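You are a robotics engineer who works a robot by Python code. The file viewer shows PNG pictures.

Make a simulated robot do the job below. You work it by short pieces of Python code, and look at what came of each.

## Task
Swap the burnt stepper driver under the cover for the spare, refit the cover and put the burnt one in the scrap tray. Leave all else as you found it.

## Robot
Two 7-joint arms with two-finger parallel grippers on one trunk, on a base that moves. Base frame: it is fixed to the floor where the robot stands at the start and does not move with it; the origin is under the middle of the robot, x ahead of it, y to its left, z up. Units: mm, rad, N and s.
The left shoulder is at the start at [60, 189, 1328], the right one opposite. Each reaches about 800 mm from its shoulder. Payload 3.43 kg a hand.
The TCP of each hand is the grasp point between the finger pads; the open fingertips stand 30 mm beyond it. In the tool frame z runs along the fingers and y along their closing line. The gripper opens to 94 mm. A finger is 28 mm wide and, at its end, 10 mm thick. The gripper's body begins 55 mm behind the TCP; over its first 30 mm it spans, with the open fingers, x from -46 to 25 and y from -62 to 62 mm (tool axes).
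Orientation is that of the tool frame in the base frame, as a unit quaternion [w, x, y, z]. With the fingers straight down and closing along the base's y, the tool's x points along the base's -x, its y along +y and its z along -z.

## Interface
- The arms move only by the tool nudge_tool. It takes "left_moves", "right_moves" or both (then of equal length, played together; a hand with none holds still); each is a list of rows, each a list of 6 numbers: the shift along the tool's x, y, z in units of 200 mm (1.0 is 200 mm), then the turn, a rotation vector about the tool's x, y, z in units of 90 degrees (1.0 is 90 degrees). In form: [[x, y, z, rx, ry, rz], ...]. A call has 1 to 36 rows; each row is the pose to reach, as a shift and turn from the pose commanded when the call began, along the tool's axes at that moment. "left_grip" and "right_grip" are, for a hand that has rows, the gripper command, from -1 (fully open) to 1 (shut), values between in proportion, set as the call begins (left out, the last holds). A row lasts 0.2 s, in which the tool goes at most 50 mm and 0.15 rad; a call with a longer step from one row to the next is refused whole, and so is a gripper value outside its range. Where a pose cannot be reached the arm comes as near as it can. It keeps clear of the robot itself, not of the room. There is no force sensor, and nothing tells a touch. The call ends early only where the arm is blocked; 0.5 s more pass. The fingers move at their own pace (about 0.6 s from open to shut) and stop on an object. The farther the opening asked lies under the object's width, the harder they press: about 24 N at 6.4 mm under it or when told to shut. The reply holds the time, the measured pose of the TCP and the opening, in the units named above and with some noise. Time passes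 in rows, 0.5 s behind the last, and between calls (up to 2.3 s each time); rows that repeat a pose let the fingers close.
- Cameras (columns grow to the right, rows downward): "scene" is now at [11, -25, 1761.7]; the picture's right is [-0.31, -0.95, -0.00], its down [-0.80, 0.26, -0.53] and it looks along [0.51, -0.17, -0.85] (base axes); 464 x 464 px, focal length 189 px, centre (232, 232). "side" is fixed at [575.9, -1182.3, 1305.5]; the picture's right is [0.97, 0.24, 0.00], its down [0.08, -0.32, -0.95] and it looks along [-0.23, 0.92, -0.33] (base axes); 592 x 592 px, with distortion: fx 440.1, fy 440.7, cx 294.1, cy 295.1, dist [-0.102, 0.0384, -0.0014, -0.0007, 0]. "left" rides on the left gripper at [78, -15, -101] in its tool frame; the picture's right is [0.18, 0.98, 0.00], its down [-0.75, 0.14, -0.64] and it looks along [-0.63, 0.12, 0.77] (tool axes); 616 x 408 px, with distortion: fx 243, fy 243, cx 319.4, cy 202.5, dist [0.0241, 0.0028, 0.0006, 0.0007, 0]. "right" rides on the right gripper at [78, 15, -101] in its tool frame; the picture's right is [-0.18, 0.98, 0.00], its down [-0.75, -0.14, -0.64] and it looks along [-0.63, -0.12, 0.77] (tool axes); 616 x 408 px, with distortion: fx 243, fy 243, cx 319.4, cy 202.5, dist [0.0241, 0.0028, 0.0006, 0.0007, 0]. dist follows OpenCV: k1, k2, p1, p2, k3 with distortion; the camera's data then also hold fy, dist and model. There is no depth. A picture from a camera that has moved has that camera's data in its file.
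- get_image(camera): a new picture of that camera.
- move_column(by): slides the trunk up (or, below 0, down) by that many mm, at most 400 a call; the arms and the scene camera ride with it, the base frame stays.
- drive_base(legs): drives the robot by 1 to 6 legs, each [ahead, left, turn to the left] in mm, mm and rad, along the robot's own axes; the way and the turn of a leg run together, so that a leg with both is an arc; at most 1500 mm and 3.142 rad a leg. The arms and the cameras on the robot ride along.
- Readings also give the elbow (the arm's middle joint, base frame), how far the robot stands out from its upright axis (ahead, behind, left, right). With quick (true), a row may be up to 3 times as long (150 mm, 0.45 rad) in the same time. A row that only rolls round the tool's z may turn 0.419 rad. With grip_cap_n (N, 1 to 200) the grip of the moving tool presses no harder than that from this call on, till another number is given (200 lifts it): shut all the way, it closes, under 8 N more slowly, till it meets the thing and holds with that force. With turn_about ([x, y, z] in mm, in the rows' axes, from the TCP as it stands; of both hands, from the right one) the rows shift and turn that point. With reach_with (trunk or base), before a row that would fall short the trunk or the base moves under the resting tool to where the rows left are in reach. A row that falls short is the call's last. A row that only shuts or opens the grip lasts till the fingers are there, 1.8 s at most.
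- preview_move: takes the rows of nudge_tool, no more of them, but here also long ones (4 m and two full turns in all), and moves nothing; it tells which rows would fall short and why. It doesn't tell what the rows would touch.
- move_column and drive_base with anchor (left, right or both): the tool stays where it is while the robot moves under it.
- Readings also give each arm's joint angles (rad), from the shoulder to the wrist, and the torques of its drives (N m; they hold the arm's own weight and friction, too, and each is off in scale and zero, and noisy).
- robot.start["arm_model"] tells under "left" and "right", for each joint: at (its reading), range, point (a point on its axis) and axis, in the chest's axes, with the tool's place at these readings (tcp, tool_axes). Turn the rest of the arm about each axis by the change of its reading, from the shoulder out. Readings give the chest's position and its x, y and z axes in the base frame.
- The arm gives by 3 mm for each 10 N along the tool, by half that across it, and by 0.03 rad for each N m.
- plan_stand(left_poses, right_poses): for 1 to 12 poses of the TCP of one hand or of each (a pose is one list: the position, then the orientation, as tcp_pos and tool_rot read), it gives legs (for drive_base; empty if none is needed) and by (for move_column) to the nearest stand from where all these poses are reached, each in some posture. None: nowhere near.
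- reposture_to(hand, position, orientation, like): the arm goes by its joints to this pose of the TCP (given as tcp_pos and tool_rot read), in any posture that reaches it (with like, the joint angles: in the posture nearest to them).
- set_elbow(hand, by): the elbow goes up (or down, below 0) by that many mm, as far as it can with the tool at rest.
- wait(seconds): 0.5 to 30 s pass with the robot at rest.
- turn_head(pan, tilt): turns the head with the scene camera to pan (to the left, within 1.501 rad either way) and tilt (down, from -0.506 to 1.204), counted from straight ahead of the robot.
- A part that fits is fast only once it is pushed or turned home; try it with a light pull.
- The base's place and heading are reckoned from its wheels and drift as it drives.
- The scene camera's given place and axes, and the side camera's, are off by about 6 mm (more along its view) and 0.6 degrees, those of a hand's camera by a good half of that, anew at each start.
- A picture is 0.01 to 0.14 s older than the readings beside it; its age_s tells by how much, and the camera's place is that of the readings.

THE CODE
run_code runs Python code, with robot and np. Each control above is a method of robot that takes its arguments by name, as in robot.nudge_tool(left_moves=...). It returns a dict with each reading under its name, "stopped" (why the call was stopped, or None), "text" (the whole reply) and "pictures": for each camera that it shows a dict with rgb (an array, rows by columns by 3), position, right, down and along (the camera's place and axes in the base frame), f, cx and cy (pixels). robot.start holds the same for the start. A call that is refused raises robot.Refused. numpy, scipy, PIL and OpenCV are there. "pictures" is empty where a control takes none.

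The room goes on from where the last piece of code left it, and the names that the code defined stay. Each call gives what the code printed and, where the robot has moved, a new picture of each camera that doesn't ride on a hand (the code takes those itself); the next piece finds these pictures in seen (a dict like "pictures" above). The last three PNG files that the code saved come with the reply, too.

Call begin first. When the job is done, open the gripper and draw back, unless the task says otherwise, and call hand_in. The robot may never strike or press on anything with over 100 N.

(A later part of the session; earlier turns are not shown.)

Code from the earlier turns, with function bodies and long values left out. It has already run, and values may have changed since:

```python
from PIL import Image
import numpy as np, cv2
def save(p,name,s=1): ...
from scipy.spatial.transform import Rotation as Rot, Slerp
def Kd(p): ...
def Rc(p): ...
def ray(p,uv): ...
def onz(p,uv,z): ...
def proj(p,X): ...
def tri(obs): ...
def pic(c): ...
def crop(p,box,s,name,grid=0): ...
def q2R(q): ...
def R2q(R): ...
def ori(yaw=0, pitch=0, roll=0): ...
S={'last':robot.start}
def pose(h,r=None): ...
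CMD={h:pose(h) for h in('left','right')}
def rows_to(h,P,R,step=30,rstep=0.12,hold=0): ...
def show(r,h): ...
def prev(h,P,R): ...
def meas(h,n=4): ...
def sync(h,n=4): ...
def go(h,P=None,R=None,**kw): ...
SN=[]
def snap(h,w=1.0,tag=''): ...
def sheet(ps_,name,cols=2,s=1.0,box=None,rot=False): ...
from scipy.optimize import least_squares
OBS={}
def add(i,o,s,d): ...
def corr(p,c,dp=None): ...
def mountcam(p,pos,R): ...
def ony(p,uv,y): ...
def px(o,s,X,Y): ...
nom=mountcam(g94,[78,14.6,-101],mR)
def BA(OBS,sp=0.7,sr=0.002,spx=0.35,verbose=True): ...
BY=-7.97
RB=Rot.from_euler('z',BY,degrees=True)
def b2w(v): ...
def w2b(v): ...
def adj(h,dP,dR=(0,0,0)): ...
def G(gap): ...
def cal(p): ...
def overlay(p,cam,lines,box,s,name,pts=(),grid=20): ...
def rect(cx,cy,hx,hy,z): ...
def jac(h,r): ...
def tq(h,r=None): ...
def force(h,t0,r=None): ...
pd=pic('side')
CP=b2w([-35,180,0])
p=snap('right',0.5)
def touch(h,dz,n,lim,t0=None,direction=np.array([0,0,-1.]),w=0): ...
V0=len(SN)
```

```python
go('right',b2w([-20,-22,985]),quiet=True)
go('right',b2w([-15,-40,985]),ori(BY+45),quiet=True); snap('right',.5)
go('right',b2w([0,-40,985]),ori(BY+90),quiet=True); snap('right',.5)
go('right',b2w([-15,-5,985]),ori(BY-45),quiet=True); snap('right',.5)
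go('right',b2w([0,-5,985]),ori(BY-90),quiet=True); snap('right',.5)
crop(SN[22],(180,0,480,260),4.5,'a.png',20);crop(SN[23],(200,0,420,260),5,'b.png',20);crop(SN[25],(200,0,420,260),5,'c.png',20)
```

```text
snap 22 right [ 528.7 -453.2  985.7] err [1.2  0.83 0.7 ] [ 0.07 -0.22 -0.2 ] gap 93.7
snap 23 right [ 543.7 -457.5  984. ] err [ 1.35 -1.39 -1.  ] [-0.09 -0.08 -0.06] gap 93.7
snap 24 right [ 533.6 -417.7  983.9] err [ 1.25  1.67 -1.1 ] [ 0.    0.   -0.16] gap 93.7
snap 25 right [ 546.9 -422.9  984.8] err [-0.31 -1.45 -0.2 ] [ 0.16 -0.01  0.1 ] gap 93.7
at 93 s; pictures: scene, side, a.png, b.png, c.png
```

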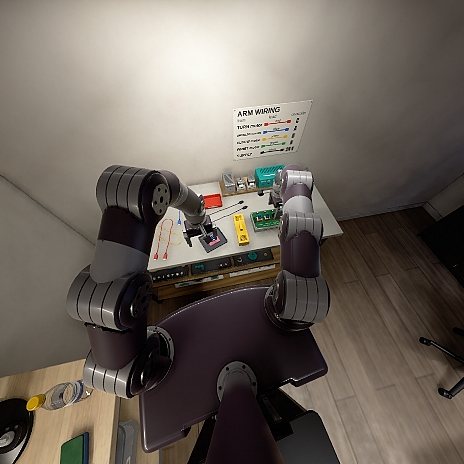

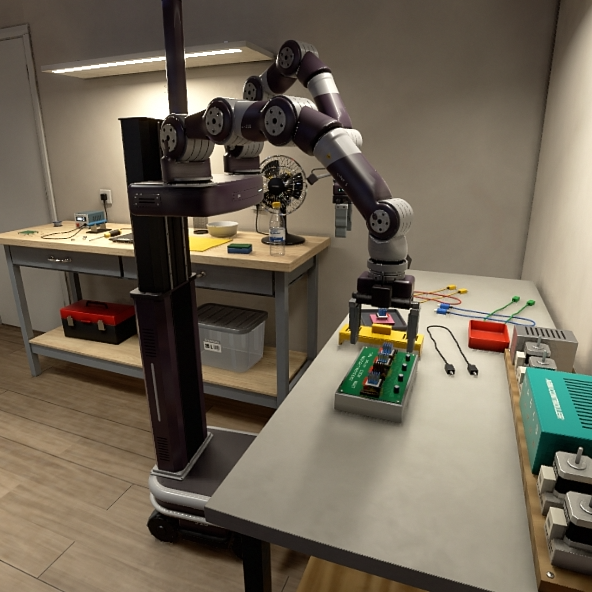

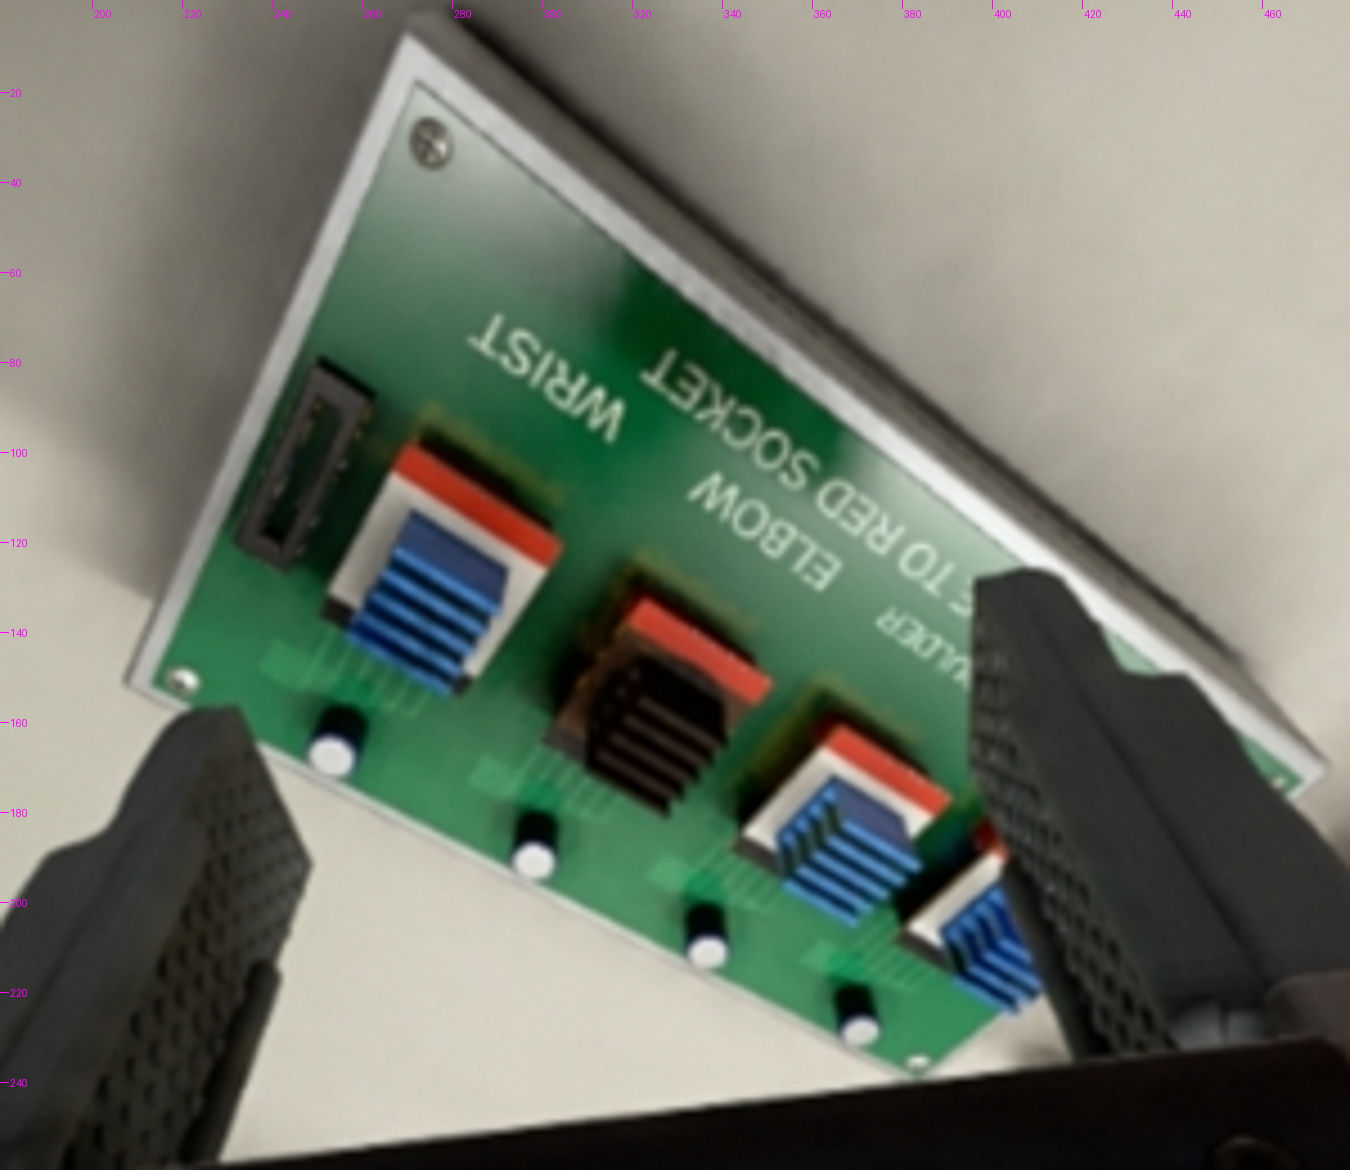

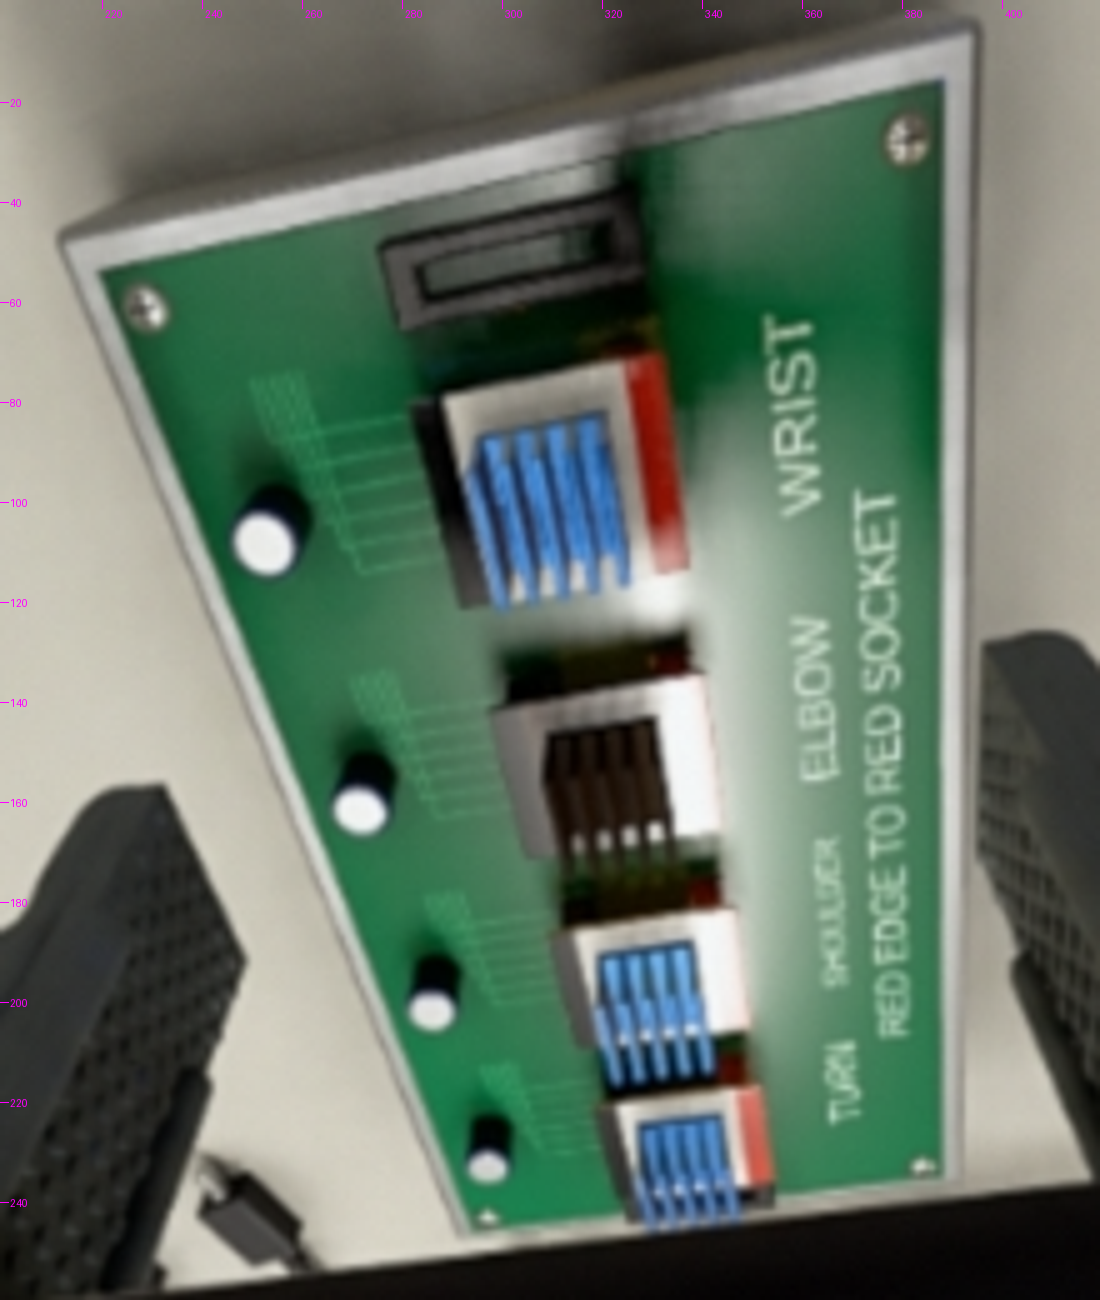

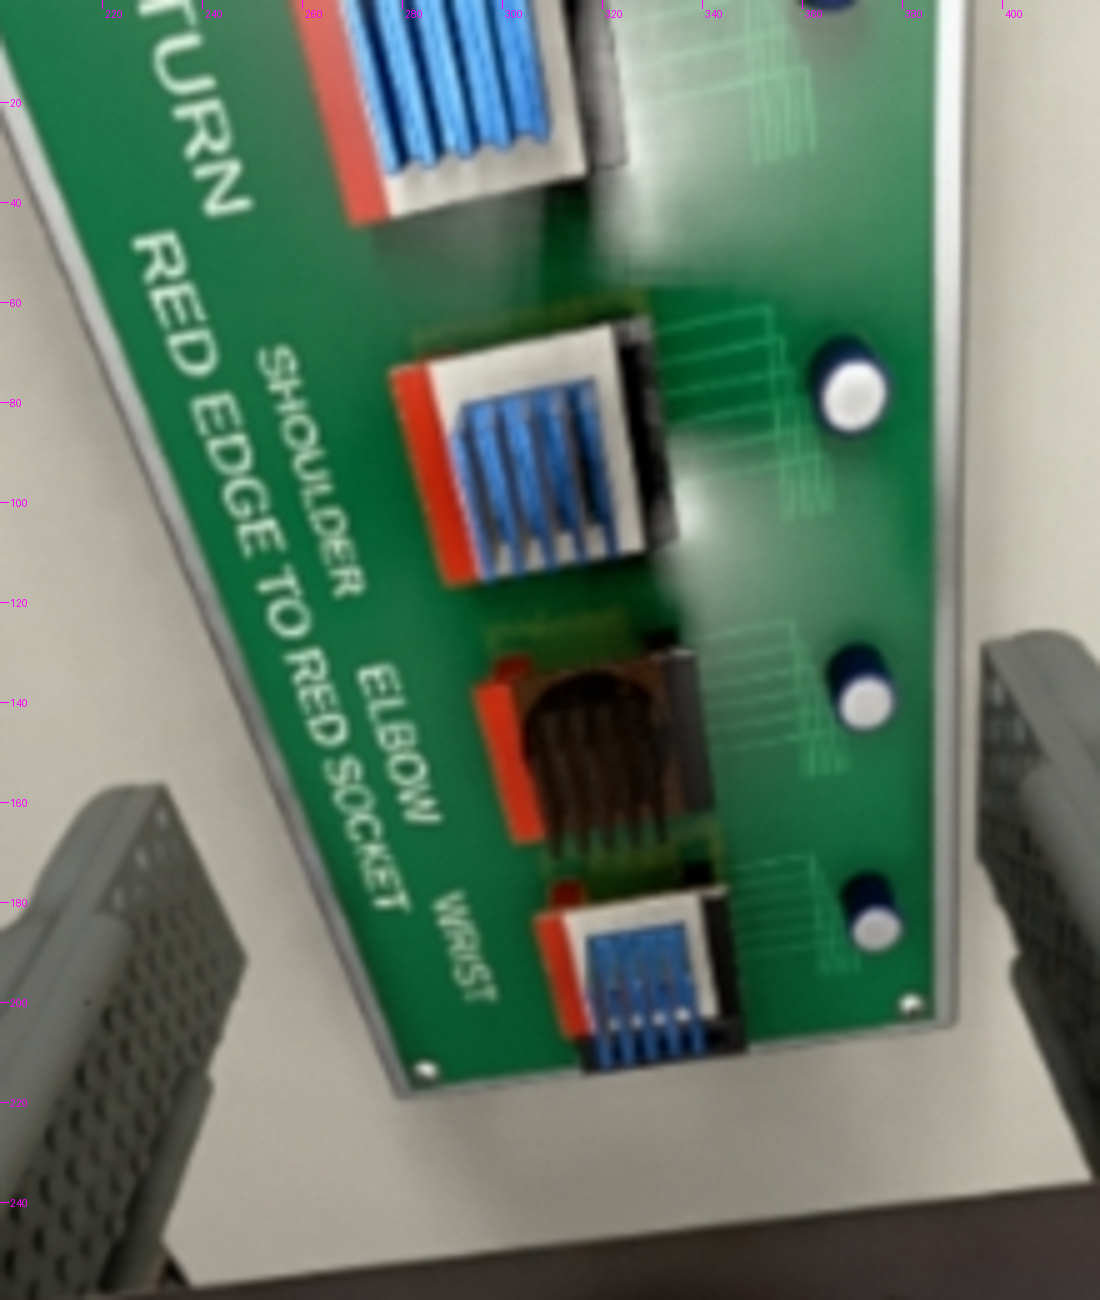

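```python
add(20,(160,20),4.5,dict(pFW=(218,288),sFW=(256,315),sBW=(455,769),c1=(561,750),c2=(761,720),c3=(972,688),d1FW=(397,507),d1FT=(549,482),d1BT=(588,643),d2FW=(632,466),d2FT=(789,437),d2BT=(808,606),d3FW=(879,418),d3FT=(1045,387),d3BW=(897,591),d4FW=(1139,368),d4FT=(1322,334),h3FW=(921,494),h3FT=(1034,477),h3BW=(928,594),h3BT=(1036,577),h1BW=(455,672),h1FW=(423,590),h3fw=(915,462),h3ft=(1017,446)))
add(21,(160,50),4.5,dict(pFW=(226,325),sFW=(266,352),sBW=(465,769),c1=(575,762),c2=(782,733),c3=(999,704),d1FW=(410,541),d1FT=(566,514),d1BT=(605,664),d2FW=(653,503),d2FT=(813,475),d2BT=(832,629),d3FW=(907,457),d3BW=(922,615),d4FT=(1368,380),h3FW=(951,541),h3BW=(960,636),h3BT=(1069,619),h1BW=(470,705),h1FW=(436,626),h3fw=(944,499),h3ft=(1047,482)))
add(22,(180,0),4.5,dict(pFW=(416,80),sFW=(431,143),sBW=(182,681),sBT=(918,1062),c1=(331,756),c2=(534,861),c3=(708,952),c4=(860,1030),d1FW=(409,443),d1FT=(563,546),d1BW=(321,613),d2FW=(643,597),d2FT=(774,685),d2BW=(543,738),d3FW=(839,726),d3FT=(952,800),d3BW=(734,850),h3FT=(922,866),h3BT=(853,926),h3BW=(781,882),h1BW=(347,632),h1FW=(391,552),h3fw=(833,776),h3ft=(903,822),gFo=(316,366),gFi=(371,404),gBo=(232,541),gBi=(284,574)))
add(23,(200,0),5,dict(pFW=(944,79),pBW=(99,271),sFW=(907,139),sBW=(144,307),sFT=(923,1166),sBT=(488,1217),c1=(265,543),c2=(360,809),c3=(432,1011),c4=(487,1166),d1FW=(662,351),d1FT=(690,569),d1BW=(410,402),d1BT=(461,609),d2FW=(705,673),d2BW=(492,708),d2BT=(527,857),d3FW=(735,906),d3BW=(549,931),d4FW=(760,1086),d4BW=(597,1103),gBo=(378,246),gFo=(632,190),gBi=(397,332),gFi=(644,276),h3BT=(611,1089),h3FT=(714,1077)))
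add(25,(200,0),5,dict(sFW=(426,1071),sBW=(911,1003),c1=(875,928),c2=(865,704),c3=(854,396),d4FW=(353,228),d4BW=(628,164),d3FT=(388,370),d3BT=(648,315),d3FW=(447,588),d3BW=(680,543),d2FT=(473,686),d2BT=(694,650),d2FW=(515,845),d2BW=(714,811),d1FT=(535,915),d1BT=(726,886),d1FW=(566,1038),h3FW=(484,584),h3BW=(617,556),h1BW=(705,1055),h1FW=(600,1070),h3ft=(462,405)))
CR,PT=BA(OBS)
for k in sorted(PT): print(k,w2b(PT[k]))
```

```text
c [ 1.71 -0.22  3.34] [-0.38  0.31 -0.08] sd [0.38 0.47 1.27] [0.11 0.14 0.14] wze [13.69 29.56  0.61]
0 rms 0.13 [-0.04  0.21  0.01] [0.01 0.   0.01]
1 rms 0.24 [-0.04 -0.86  0.04] [-0.06 -0.05  0.02]
2 rms 0.26 [-0.24  0.11 -0.46] [0.03 0.03 0.05]
3 rms 0.19 [0.89 0.03 0.16] [-0.02 -0.02 -0.  ]
4 rms 0.25 [-1.19  1.15 -0.09] [0.08 0.06 0.05]
5 rms 0.21 [ 0.02  0.04 -0.36] [-0.04  0.    0.  ]
20 rms 0.2 [ 0.42 -0.27  0.35] [ 0.01 -0.01  0.02]
21 rms 0.28 [0.25 0.01 0.42] [ 0.01 -0.02 -0.04]
22 rms 0.36 [-0.2  -0.49  0.96] [-0.    0.01 -0.04]
23 rms 0.27 [ 0.45  0.24 -0.42] [ 0.01 -0.02 -0.04]
25 rms 0.33 [-0.56 -0.03 -0.32] [-0.02  0.01 -0.03]
fing [ 0.02 -0.11  0.36  0.45  0.23 -0.12 -0.04 -0.43  0.18  0.03 -0.04  0.22]
TiB [ 17.85  50.1  936.07]
TiF [-17.95  49.99 936.06]
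ToB [ 17.92  81.85 935.88]
ToF [-17.95  81.74 936.07]
WiB [ 17.92 -49.98 936.1 ]
WiF [-17.91 -49.99 936.05]
WoB [ 18.14 -81.51 935.89]
WoF [-17.83 -81.56 936.15]
c1 [ 41.93 -65.7  908.08]
c2 [ 41.9  -21.91 908.22]
c3 [ 41.9   22.03 908.41]
c4 [ 41.91  65.83 907.86]
cBT [ 27.63  93.24 935.84]
cBW [ 27.85 -92.96 935.84]
cFT [-27.81  93.04 936.1 ]
cFW [-27.69 -92.82 935.77]
d1BT [ 16.75 -52.2  909.16]
d1BW [ 16.79 -79.22 907.53]
d1FT [-16.62 -51.31 908.67]
d1FW [-16.89 -79.49 909.22]
d2BT [ 16.85  -8.46 908.72]
d2BW [ 16.17 -35.87 909.05]
d2FT [-16.8   -7.66 909.6 ]
d2FW [-16.86 -35.86 909.66]
d3BW [ 16.52   8.26 909.29]
d3FT [-16.95  36.09 909.47]
d3FW [-16.87   7.84 909.18]
d4BW [ 16.63  51.71 907.91]
d4FT [-16.87  80.14 909.39]
d4FW [-16.87  51.51 909.1 ]
gBi [ 16.78 -86.82 902.79]
gBo [ 16.48 -96.25 902.38]
gFi [-15.85 -86.71 901.02]
gFo [-15.83 -95.91 900.53]
h1BW [  8.95 -74.56 925.12]
h1FW [ -8.6  -74.17 926.17]
h3BT [  9.38  31.06 925.38]
h3BW [  8.92  12.87 925.18]
h3FT [ -9.25  30.62 926.34]
h3FW [ -9.14  12.49 924.37]
h3ft [ -8.5   30.83 910.92]
h3fw [ -8.23  13.55 909.79]
kBT [  6.17  21.29 954.67]
kBW [  6.18 -21.21 955.03]
kFT [ -6.34  21.07 954.68]
kFW [ -6.67 -20.95 954.92]
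pBW [ 54.66 -99.17 895.61]
pFT [-54.8   99.6  896.22]
pFW [-54.62 -99.32 896.4 ]
sBT [ 49.96  94.96 896.79]
sBW [ 49.98 -94.43 897.01]
sFT [-50.05  94.7  897.48]
sFW [-49.76 -94.41 897.55]
at 93 s; pictures: none, as the robot has not moved
```

```python
go('left',[380,200,1150],quiet=False)
go('right',b2w([0,-5,1020]),ori(BY-45),quiet=True)
go('right',[510,-80,1000],ori(BY-10),quiet=True)
go('right',[510,-80,960],ori(BY-10),quiet=True); pa=snap('right',.5)
go('right',[530,-95,960],ori(BY+70),quiet=True); pb=snap('right',.5)
crop(pa,(200,40,440,260),5,'a.png',20);crop(pb,(200,40,440,260),5,'b.png',20)
```

```text
t=95.4 left P=[ 377.3  199.4 1149.8] errP=[-2.7 -0.6 -0.2] errR=[0.11, 0.11, 0.0] gap=93.9 stop=None
snap 26 right [510.6 -79.4 959.2] err [ 0.6  0.6 -0.8] [-0.23  0.04 -0.22] gap 93.7
snap 27 right [530.8 -95.9 960.6] err [ 0.8 -0.9  0.6] [-0.06  0.1  -0.28] gap 93.7
at 105 s; pictures: scene, side, a.png, b.png
```

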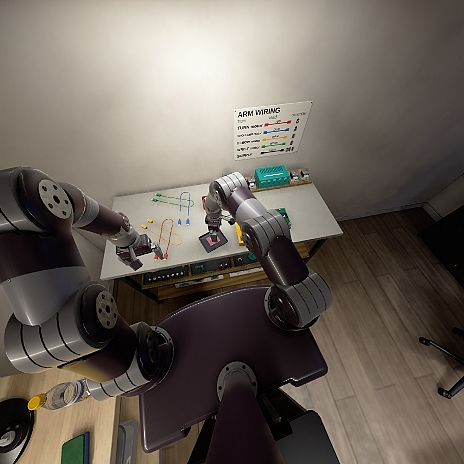

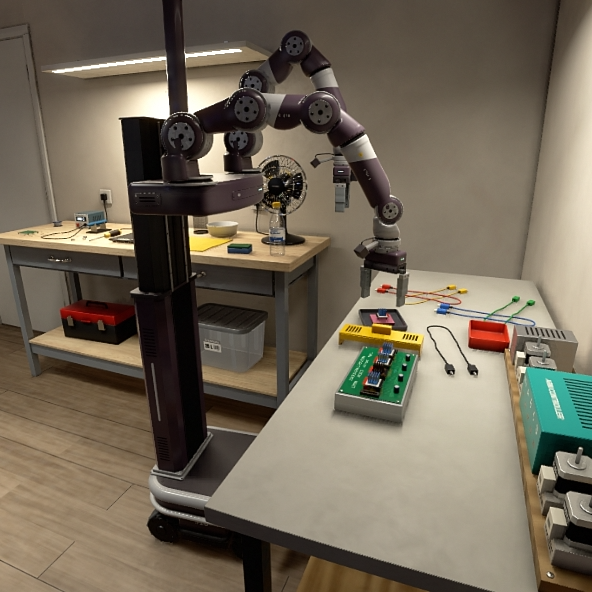

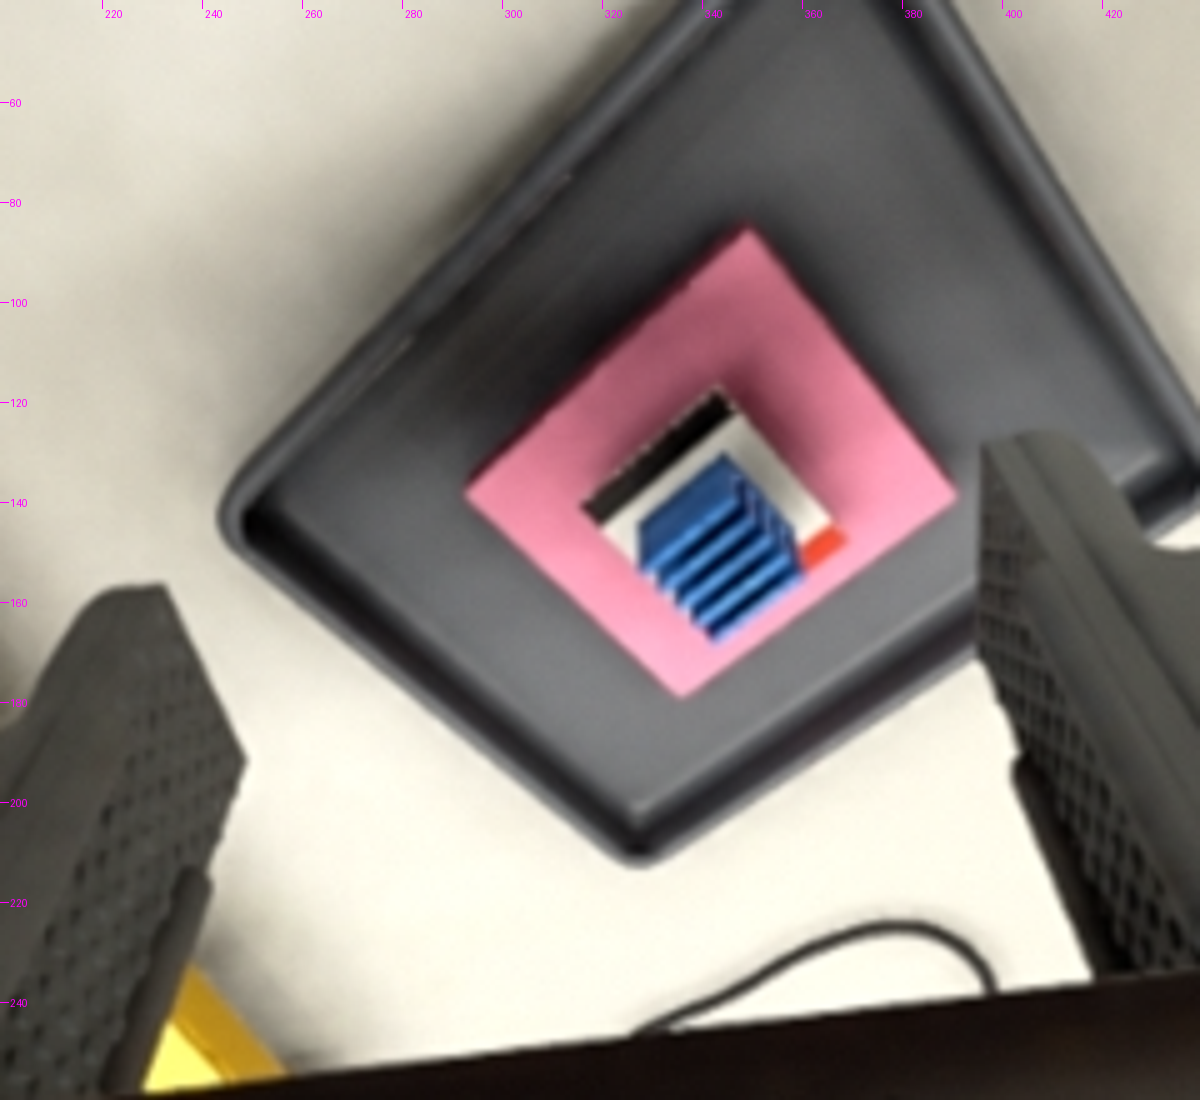

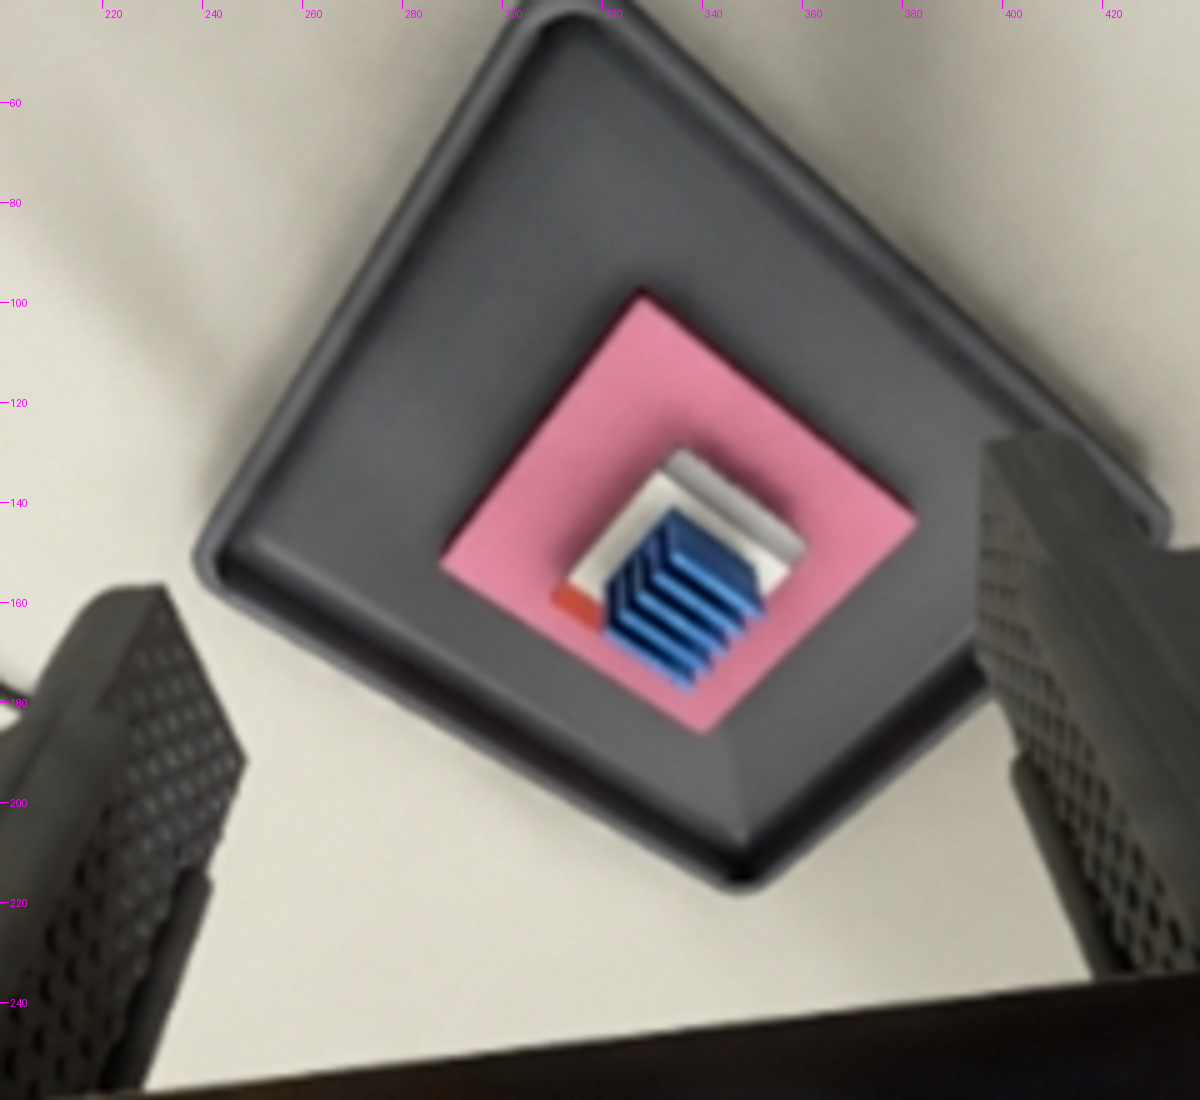

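```python
o=(200,40)
ca,cb=cal(pa),cal(pb)
SP={}
for k,a,b in [('blackR',(581,507),(682,447)),('blackL',(716,385),(809,546)),('foam1',(465,493),(643,291)),('foam2',(749,227),(918,521)),('foam3',(958,495),(703,736)),('foam4',(682,698),(440,563)),('hs redR',(716,644),(603,632)),('hs redL',(803,573),(688,692)),('hs blackL',(745,510),(767,608))]:
    SP[k],e=tri([(ca,px(o,5,*a)),(cb,px(o,5,*b))]); print(k,SP[k],e)
d=SP['foam3']+SP['foam4']-SP['foam1']-SP['foam2']; print(np.degrees(np.arctan2(d[1],d[0])))
d=SP['blackL']-SP['blackR']; print(np.degrees(np.arctan2(d[1],d[0]))-90)
ZP=896.0
MC=corr(nom,CR); MCp=MC['position']; MCR=Rot.from_matrix(Rc(MC))   # camera in tool frame
def cam_from_tool(p,P,R): return mountcam(p,P+R.apply(MCp),R*MCR)
def tool_from_cam(c):
    R=Rot.from_matrix(Rc(c))*MCR.inv(); return c['position']-R.apply(MCp),R
def ortho(p,cam,cx,cy,hx,hy,z,res=4,f=b2w):
    xs=cx+np.arange(-hx*res,hx*res+1)/res; ys=cy+np.arange(-hy*res,hy*res+1)/res
    Y,X=np.meshgrid(ys,xs); P=f(np.c_[X.ravel(),Y.ravel(),np.full(X.size,z)])
    uv=proj(cam,P).reshape(*X.shape,2).astype(np.float32)
    return cv2.remap(p['rgb'],uv[...,0],uv[...,1],cv2.INTER_CUBIC,borderValue=0)
for i in (20,21,22,23,25): SN[i]['cam']=corr(SN[i],CR,SN[i]['dp'])
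ims=[ortho(SN[i],SN[i]['cam'],0,0,60,105,ZP,3) for i in (20,21,22,23,25)]
ims.append(np.median(ims,0).astype(np.uint8))
Image.fromarray(np.vstack([np.hstack(ims[0:2]),np.hstack(ims[2:4]),np.hstack(ims[4:6])])[::-1,::-1]).save('a.png')
```

```text
blackR [518.46 -85.98 881.54] [0.2, 0.2]
blackL [512.13 -59.29 880.13] [0.6, 0.6]
foam1 [ 511.57 -104.55  870.14] [0.1, 0.1]
foam2 [497.29 -46.56 870.49] [0.4, 0.4]
foam3 [551.1  -33.08 871.19] [0.5, 0.5]
foam4 [565.61 -90.95 870.67] [0.1, 0.1]
hs redR [542.53 -75.08 896.15] [0.2, 0.2]
hs redL [538.07 -58.24 896.4 ] [0.8, 0.8]
hs blackL [521.82 -62.2  896.86] [1.6, 1.6]
14.090897707195044
13.345619994027672
at 105 s; pictures: a.png
```

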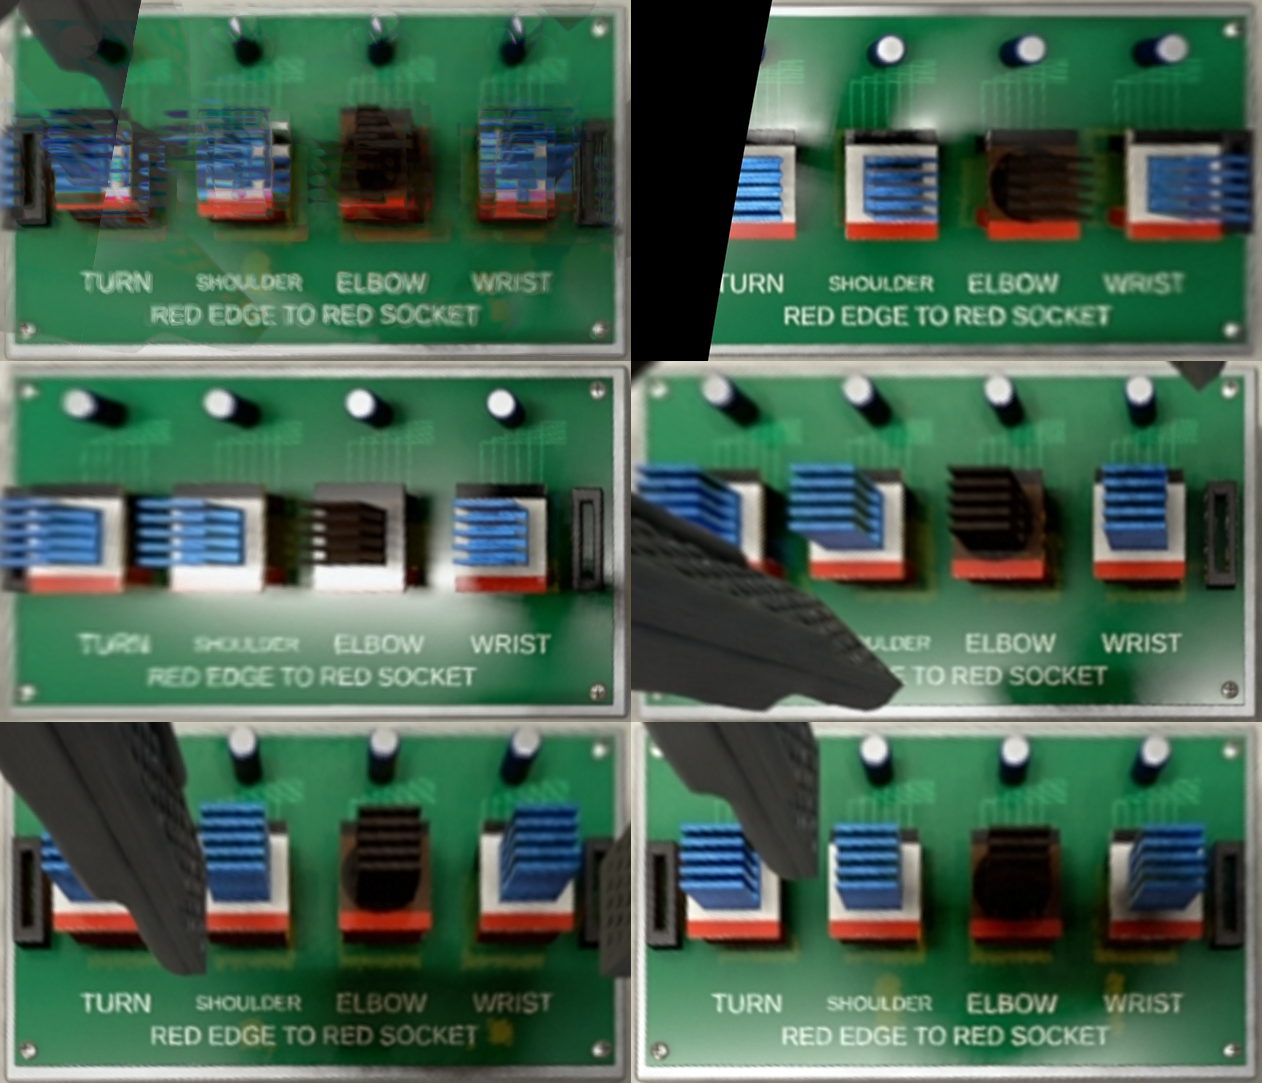

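```python
def hp(im,s=5):
    g=im.astype(np.float32); g=g[...,0]*.5+g[...,1]*.25+g[...,2]*.25
    g=cv2.GaussianBlur(g,(0,0),1.0); return g-cv2.GaussianBlur(g,(0,0),s)
def match(p,cam,ref,rcam,c,h=6,m=3,res=4,f=b2w,s=6):
    T=hp(ortho(ref,rcam,c[0],c[1],h+2,h+2,c[2],res,f),s)[2*res:-2*res,2*res:-2*res]
    I=hp(ortho(p,cam,c[0],c[1],h+m+2,h+m+2,c[2],res,f),s)[2*res:-2*res,2*res:-2*res]
    if T.std()<1e-3 or I.std()<1e-3: return None,0
    C=cv2.matchTemplate(I,T,cv2.TM_CCOEFF_NORMED); i,j=np.unravel_index(C.argmax(),C.shape)
    if i in(0,C.shape[0]-1) or j in(0,C.shape[1]-1): return None,0
    di=.5*(C[i-1,j]-C[i+1,j])/(C[i-1,j]-2*C[i,j]+C[i+1,j]); dj=.5*(C[i,j-1]-C[i,j+1])/(C[i,j-1]-2*C[i,j]+C[i,j+1])
    X=f(np.array([c[0]+(i+di)/res-m,c[1]+(j+dj)/res-m,c[2]])); return proj(cam,X)[0],C[i,j]
def inside(cam,c,h,f=b2w):
    uv=proj(cam,f(rect(c[0],c[1],h,h,c[2]))); return (uv[:,0]>1).all() and (uv[:,0]<614).all() and (uv[:,1]>1).all() and (uv[:,1]<260).all()
SN[24]['cam']=cal(SN[24])
for i in (0,1,2,3,4,5): SN[i]['cam']=corr(SN[i],CR,SN[i]['dp'])
LM={}
for y in (-50,-37,-24,-11,2,15,28,41,50): LM[f'ta{y}']=(np.array([-45,y,896.6]),20,5)
for y in (-74,-60,-31,-16,12,30,59,72): LM[f'tb{y}']=(np.array([-34,y,896.6]),20,5)
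for k,(c,r,h) in LM.items():
    OBS[k]={r:proj(SN[r]['cam'],b2w(c))[0]}
    for i in (1,2,3,4,5,21,22,23,24,25):
        if not inside(SN[i]['cam'],c,h): continue
        uv,sc=match(SN[i],SN[i]['cam'],SN[r],SN[r]['cam'],c,h,2)
        if sc>0.7: OBS[k][i]=uv
    print(k,list(OBS[k]),end='; ')
CR,PT=BA(OBS)
for k in sorted(PT):
    if k[0] in 'tpsc': print(k,w2b(PT[k]),end='; ')
```

```text
ta-50 [20, 1, 2, 3, 4, 5, 21, 22, 23, 24, 25]; ta-37 [20, 1, 2, 3, 4, 5, 21, 22, 23, 24, 25]; ta-24 [20, 1, 2, 3, 4, 5, 21, 22, 23, 24, 25]; ta-11 [20, 1, 2, 3, 4, 5, 21, 22, 23, 24, 25]; ta2 [20, 1, 2, 3, 4, 5, 21, 22, 23, 24, 25]; ta15 [20, 1, 2, 3, 4, 5, 21, 23, 24, 25]; ta28 [20, 1, 3, 4, 5, 21, 23, 24, 25]; ta41 [20, 1, 3, 4, 5, 21, 23, 24, 25]; ta50 [20, 1, 4, 5, 21, 23, 24, 25]; tb-74 [20, 1, 2, 3, 4, 21, 22, 23, 24, 25]; tb-60 [20, 1, 2, 3, 4, 21, 22, 23, 24, 25]; tb-31 [20, 1, 2, 3, 4, 21, 22, 23, 24, 25]; tb-16 [20, 1, 2, 3, 4, 21, 22, 23, 24, 25]; tb12 [20, 1, 2, 3, 4, 21, 22, 23, 24, 25]; tb30 [20, 1, 2, 3, 4, 21, 23, 24, 25]; tb59 [20, 1, 4, 21, 24, 25]; tb72 [20, 1, 4, 21, 23]; c [ 1.79 -0.29  3.  ] [-0.42  0.28 -0.08] sd [0.35 0.44 1.24] [0.09 0.13 0.14] wze [13.73 29.56  0.69]
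0 rms 0.13 [-0.01  0.16  0.03] [ 0.01 -0.    0.  ]
1 rms 0.17 [ 0.03 -0.85 -0.  ] [-0.05 -0.03 -0.01]
2 rms 0.2 [-0.21  0.07 -0.54] [0.02 0.02 0.05]
3 rms 0.16 [0.92 0.01 0.07] [-0.03 -0.01 -0.01]
4 rms 0.18 [-1.11  1.09 -0.27] [0.1  0.01 0.02]
5 rms 0.18 [ 0.08 -0.04 -0.48] [-0.06 -0.    0.01]
20 rms 0.16 [ 0.4  -0.32  0.33] [ 0.01 -0.02  0.01]
21 rms 0.22 [ 0.31 -0.04  0.33] [ 0.01 -0.02 -0.06]
22 rms 0.33 [-0.11 -0.57  0.86] [ 0.    0.   -0.03]
23 rms 0.22 [ 0.46  0.23 -0.43] [ 0.   -0.01 -0.05]
24 rms 0.04 [-0.41  0.53  0.32] [0.   0.02 0.04]
25 rms 0.25 [-0.53 -0.12 -0.09] [ 0.01  0.04 -0.01]
fing [ 0.08 -0.1   0.44  0.45  0.2  -0.11 -0.06 -0.41  0.13  0.05  0.02  0.22]
c1 [ 41.98 -65.85 908.18]; c2 [ 41.97 -22.01 908.28]; c3 [ 41.99  21.99 908.45]; c4 [ 42.01  65.83 907.96]; cBT [ 27.74  93.29 935.89]; cBW [ 27.9  -93.13 935.85]; cFT [-27.75  93.11 936.18]; cFW [-27.71 -92.98 935.8 ]; pBW [ 54.64 -99.36 895.82]; pFT [-54.77  99.64 896.29]; pFW [-54.68 -99.45 896.45]; sBT [ 50.11  94.99 896.88]; sBW [ 50.04 -94.6  897.09]; sFT [-50.    94.74 897.56]; sFW [-49.82 -94.54 897.63]; ta-11 [-45.28 -11.   897.34]; ta-24 [-45.3  -23.98 897.38]; ta-37 [-45.33 -36.91 897.37]; ta-50 [-45.32 -49.93 897.44]; ta15 [-45.22  14.95 897.35]; ta2 [-45.31   1.93 897.32]; ta28 [-45.22  27.82 897.31]; ta41 [-45.25  40.81 897.37]; ta50 [-45.23  49.74 897.41]; tb-16 [-34.25 -16.02 897.33]; tb-31 [-34.25 -30.94 897.38]; tb-60 [-34.43 -59.89 897.43]; tb-74 [-34.41 -73.8  897.43]; tb12 [-34.29  11.85 897.4 ]; tb30 [-34.29  29.81 897.42]; tb59 [-34.26  58.71 897.42]; tb72 [-34.21  71.7  897.33];
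at 105 s; pictures: none, as the robot has not moved
```

```python
for i in (0,1,2,3,4,5,20,21,22,23,24,25): SN[i]['cam']=corr(SN[i],CR,SN[i]['dp'])
MC=corr(nom,CR); MCp=MC['position']; MCR=Rot.from_matrix(Rc(MC))
LMS=[(w2b(PT[k]),5) for k in LM]+[(w2b(PT[k]),3.5) for k in('c1','c2','c3','c4')]+[(w2b(PT[k]),3) for k in('sFW','sBW','sFT','sBT')]
LMS+=[(np.array([29,y,897.35]),5) for y in(-72,-64,-28,-20,16,24,60,68)]
LMS+=[(np.array([sx*53,sy*98,896.6]),3.5) for sx in(-1,1) for sy in(-1,1)]
LMS+=[(np.array([sx*13,y+sy*12,909.3]),3.5) for sx in(-1,1) for y,sy in((22,1),(66,-1))]
REFS=[25,20,23]
def locate(p,refs=None,verbose=True,lms=None,thr=0.75):
    cam=cam_from_tool(p,p['cP'],p['cR']) if 'cP' in p else cal(p); c0=cam
    for it in range(2):
        X=[];U=[]
        for c,h in (lms or LMS):
            if not inside(cam,c,h): continue
            for r in (refs or REFS):
                if SN[r] is p or not inside(SN[r]['cam'],c,h): continue
                uv,sc=match(p,cam,SN[r],SN[r]['cam'],c,h,2.5 if it==0 else 1.25)
                if sc>thr: X.append(b2w(c));U.append(uv);break
        X=np.array(X);U=np.array(U); P0,R0=tool_from_cam(c0)
        def mk(x): return cam_from_tool(p,P0+x[:3],Rot.from_rotvec(x[3:])*R0)
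        f=lambda x:np.r_[((proj(mk(x),X)-U)/.25).ravel(),x[:3]/1.5,x[3:]/0.003]
        s=least_squares(f,np.zeros(6),loss='cauchy',f_scale=1.5,x_scale=[1,1,1,.005,.005,.005]); cam=mk(s.x)
    res=np.linalg.norm(proj(cam,X)-U,axis=1); P,R=tool_from_cam(cam); p['cam']=cam;p['vP']=P;p['vR']=R
    if verbose: print('loc n',len(X),'med',np.median(res).round(2),'tool(b)',w2b(P),'vs cmd',RB.inv().apply(P-P0),'rot(b)',RB.inv().apply((R*R0.inv()).as_rotvec(degrees=True)))
    return P,R
_snap=snap
def snap(h,w=0.5,tag=''):
    p=_snap(h,w,tag); p['cP'],p['cR']=CMD[h]; p['tq']=tq(h); return p
RI=ori(BY-90)
go('right',[530,-95,1010],quiet=True)
go('right',b2w([0,-19,1010]),ori(BY-10),quiet=True)
go('right',b2w([0,-25,970]),RI,grip=G(34),quiet=True,hold=1); p=snap('right'); locate(p)
def drv(cx,cy,z,f=b2w):
    return [(f(rect(cx,cy,17,14,z)),(0,255,255)),(f(rect(cx,cy,9,9,z+16.3)),(255,255,0))]
overlay(p,p['cam'],drv(0,-22,909.3)+drv(0,22,909.3),(200,0,420,260),5,'a.png')
```

```text
snap 28 right [ 545.  -442.3  970.2] err [ 0.57 -1.04  0.2 ] [ 0.16 -0.01  0.1 ] gap 34.3
loc n 17 med 0.1 tool(b) [  0.41 -25.16 970.1 ] vs cmd [ 0.41 -0.16  0.1 ] rot(b) [ 0.01 -0.    0.07]
at 113 s; pictures: scene, side, a.png
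```

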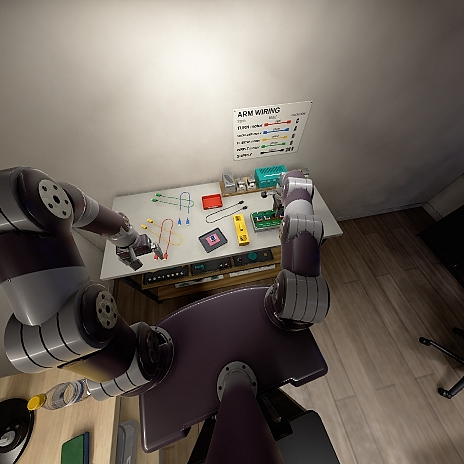

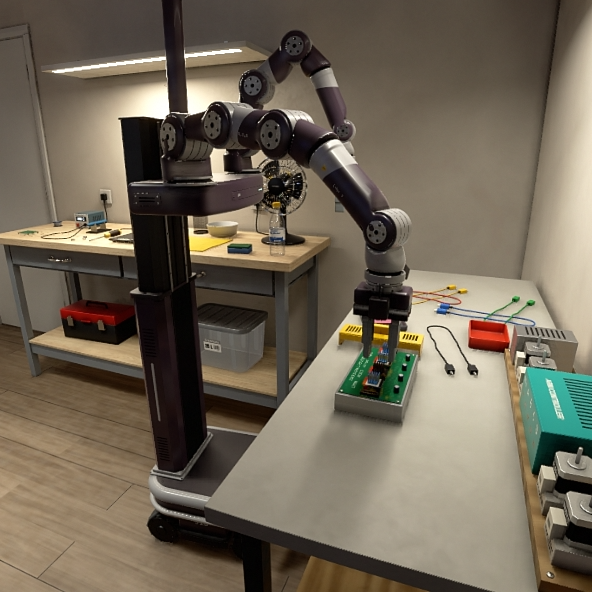

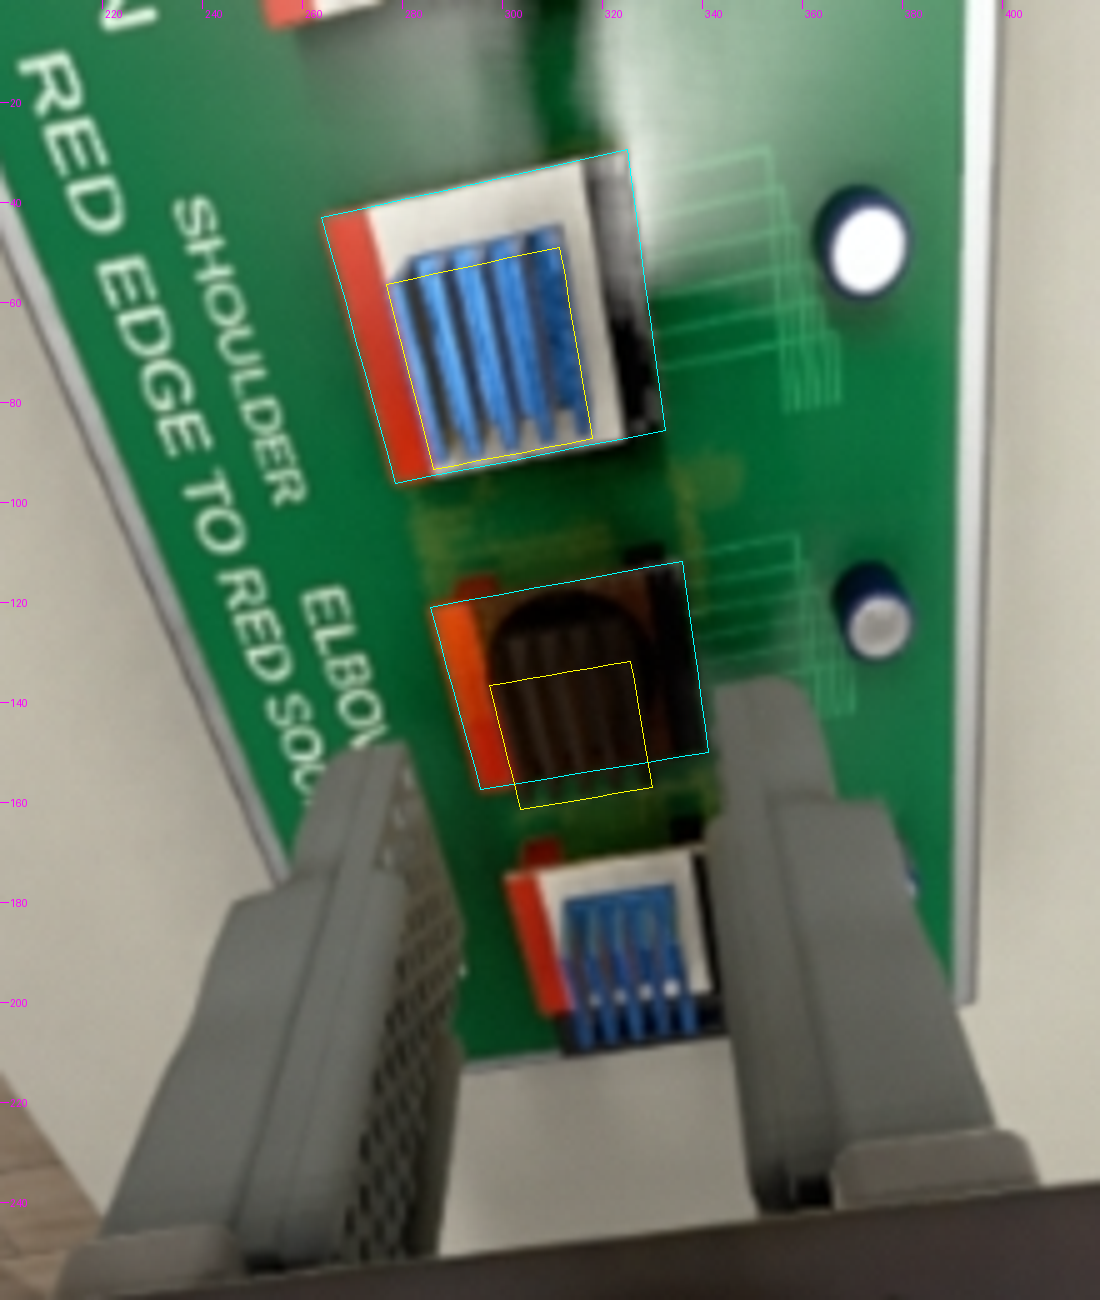

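```python
go('right',b2w([-0.4,-24,941.2]),step=8,quiet=True); pA=snap('right'); locate(pA)
t0=tq('right')
go('right',grip=1,hold=4,quiet=True); pB=snap('right'); locate(pB); print(force('right',t0))
BURNT_IN=pB
sheet([pA,pB],'a.png',2,4,box=(220,40,410,260))
```

```text
snap 29 right [ 545.4 -439.5  940.6] err [ 1.22  0.71 -0.6 ] [ 0.16 -0.01  0.1 ] gap 34.3
loc n 16 med 0.11 tool(b) [  0.08 -24.45 941.6 ] vs cmd [ 0.48 -0.45  0.4 ] rot(b) [-0.02 -0.05  0.14]
snap 30 right [ 545.4 -439.7  940.3] err [ 1.22  0.51 -0.9 ] [ 0.16 -0.01  0.1 ] gap 17.1
loc n 23 med 0.11 tool(b) [  0.31 -24.84 941.06] vs cmd [ 0.71 -0.84 -0.14] rot(b) [0.26 0.14 0.13]
[-2.36 -0.52 -0.73]
at 117 s; pictures: scene, side, a.png
```

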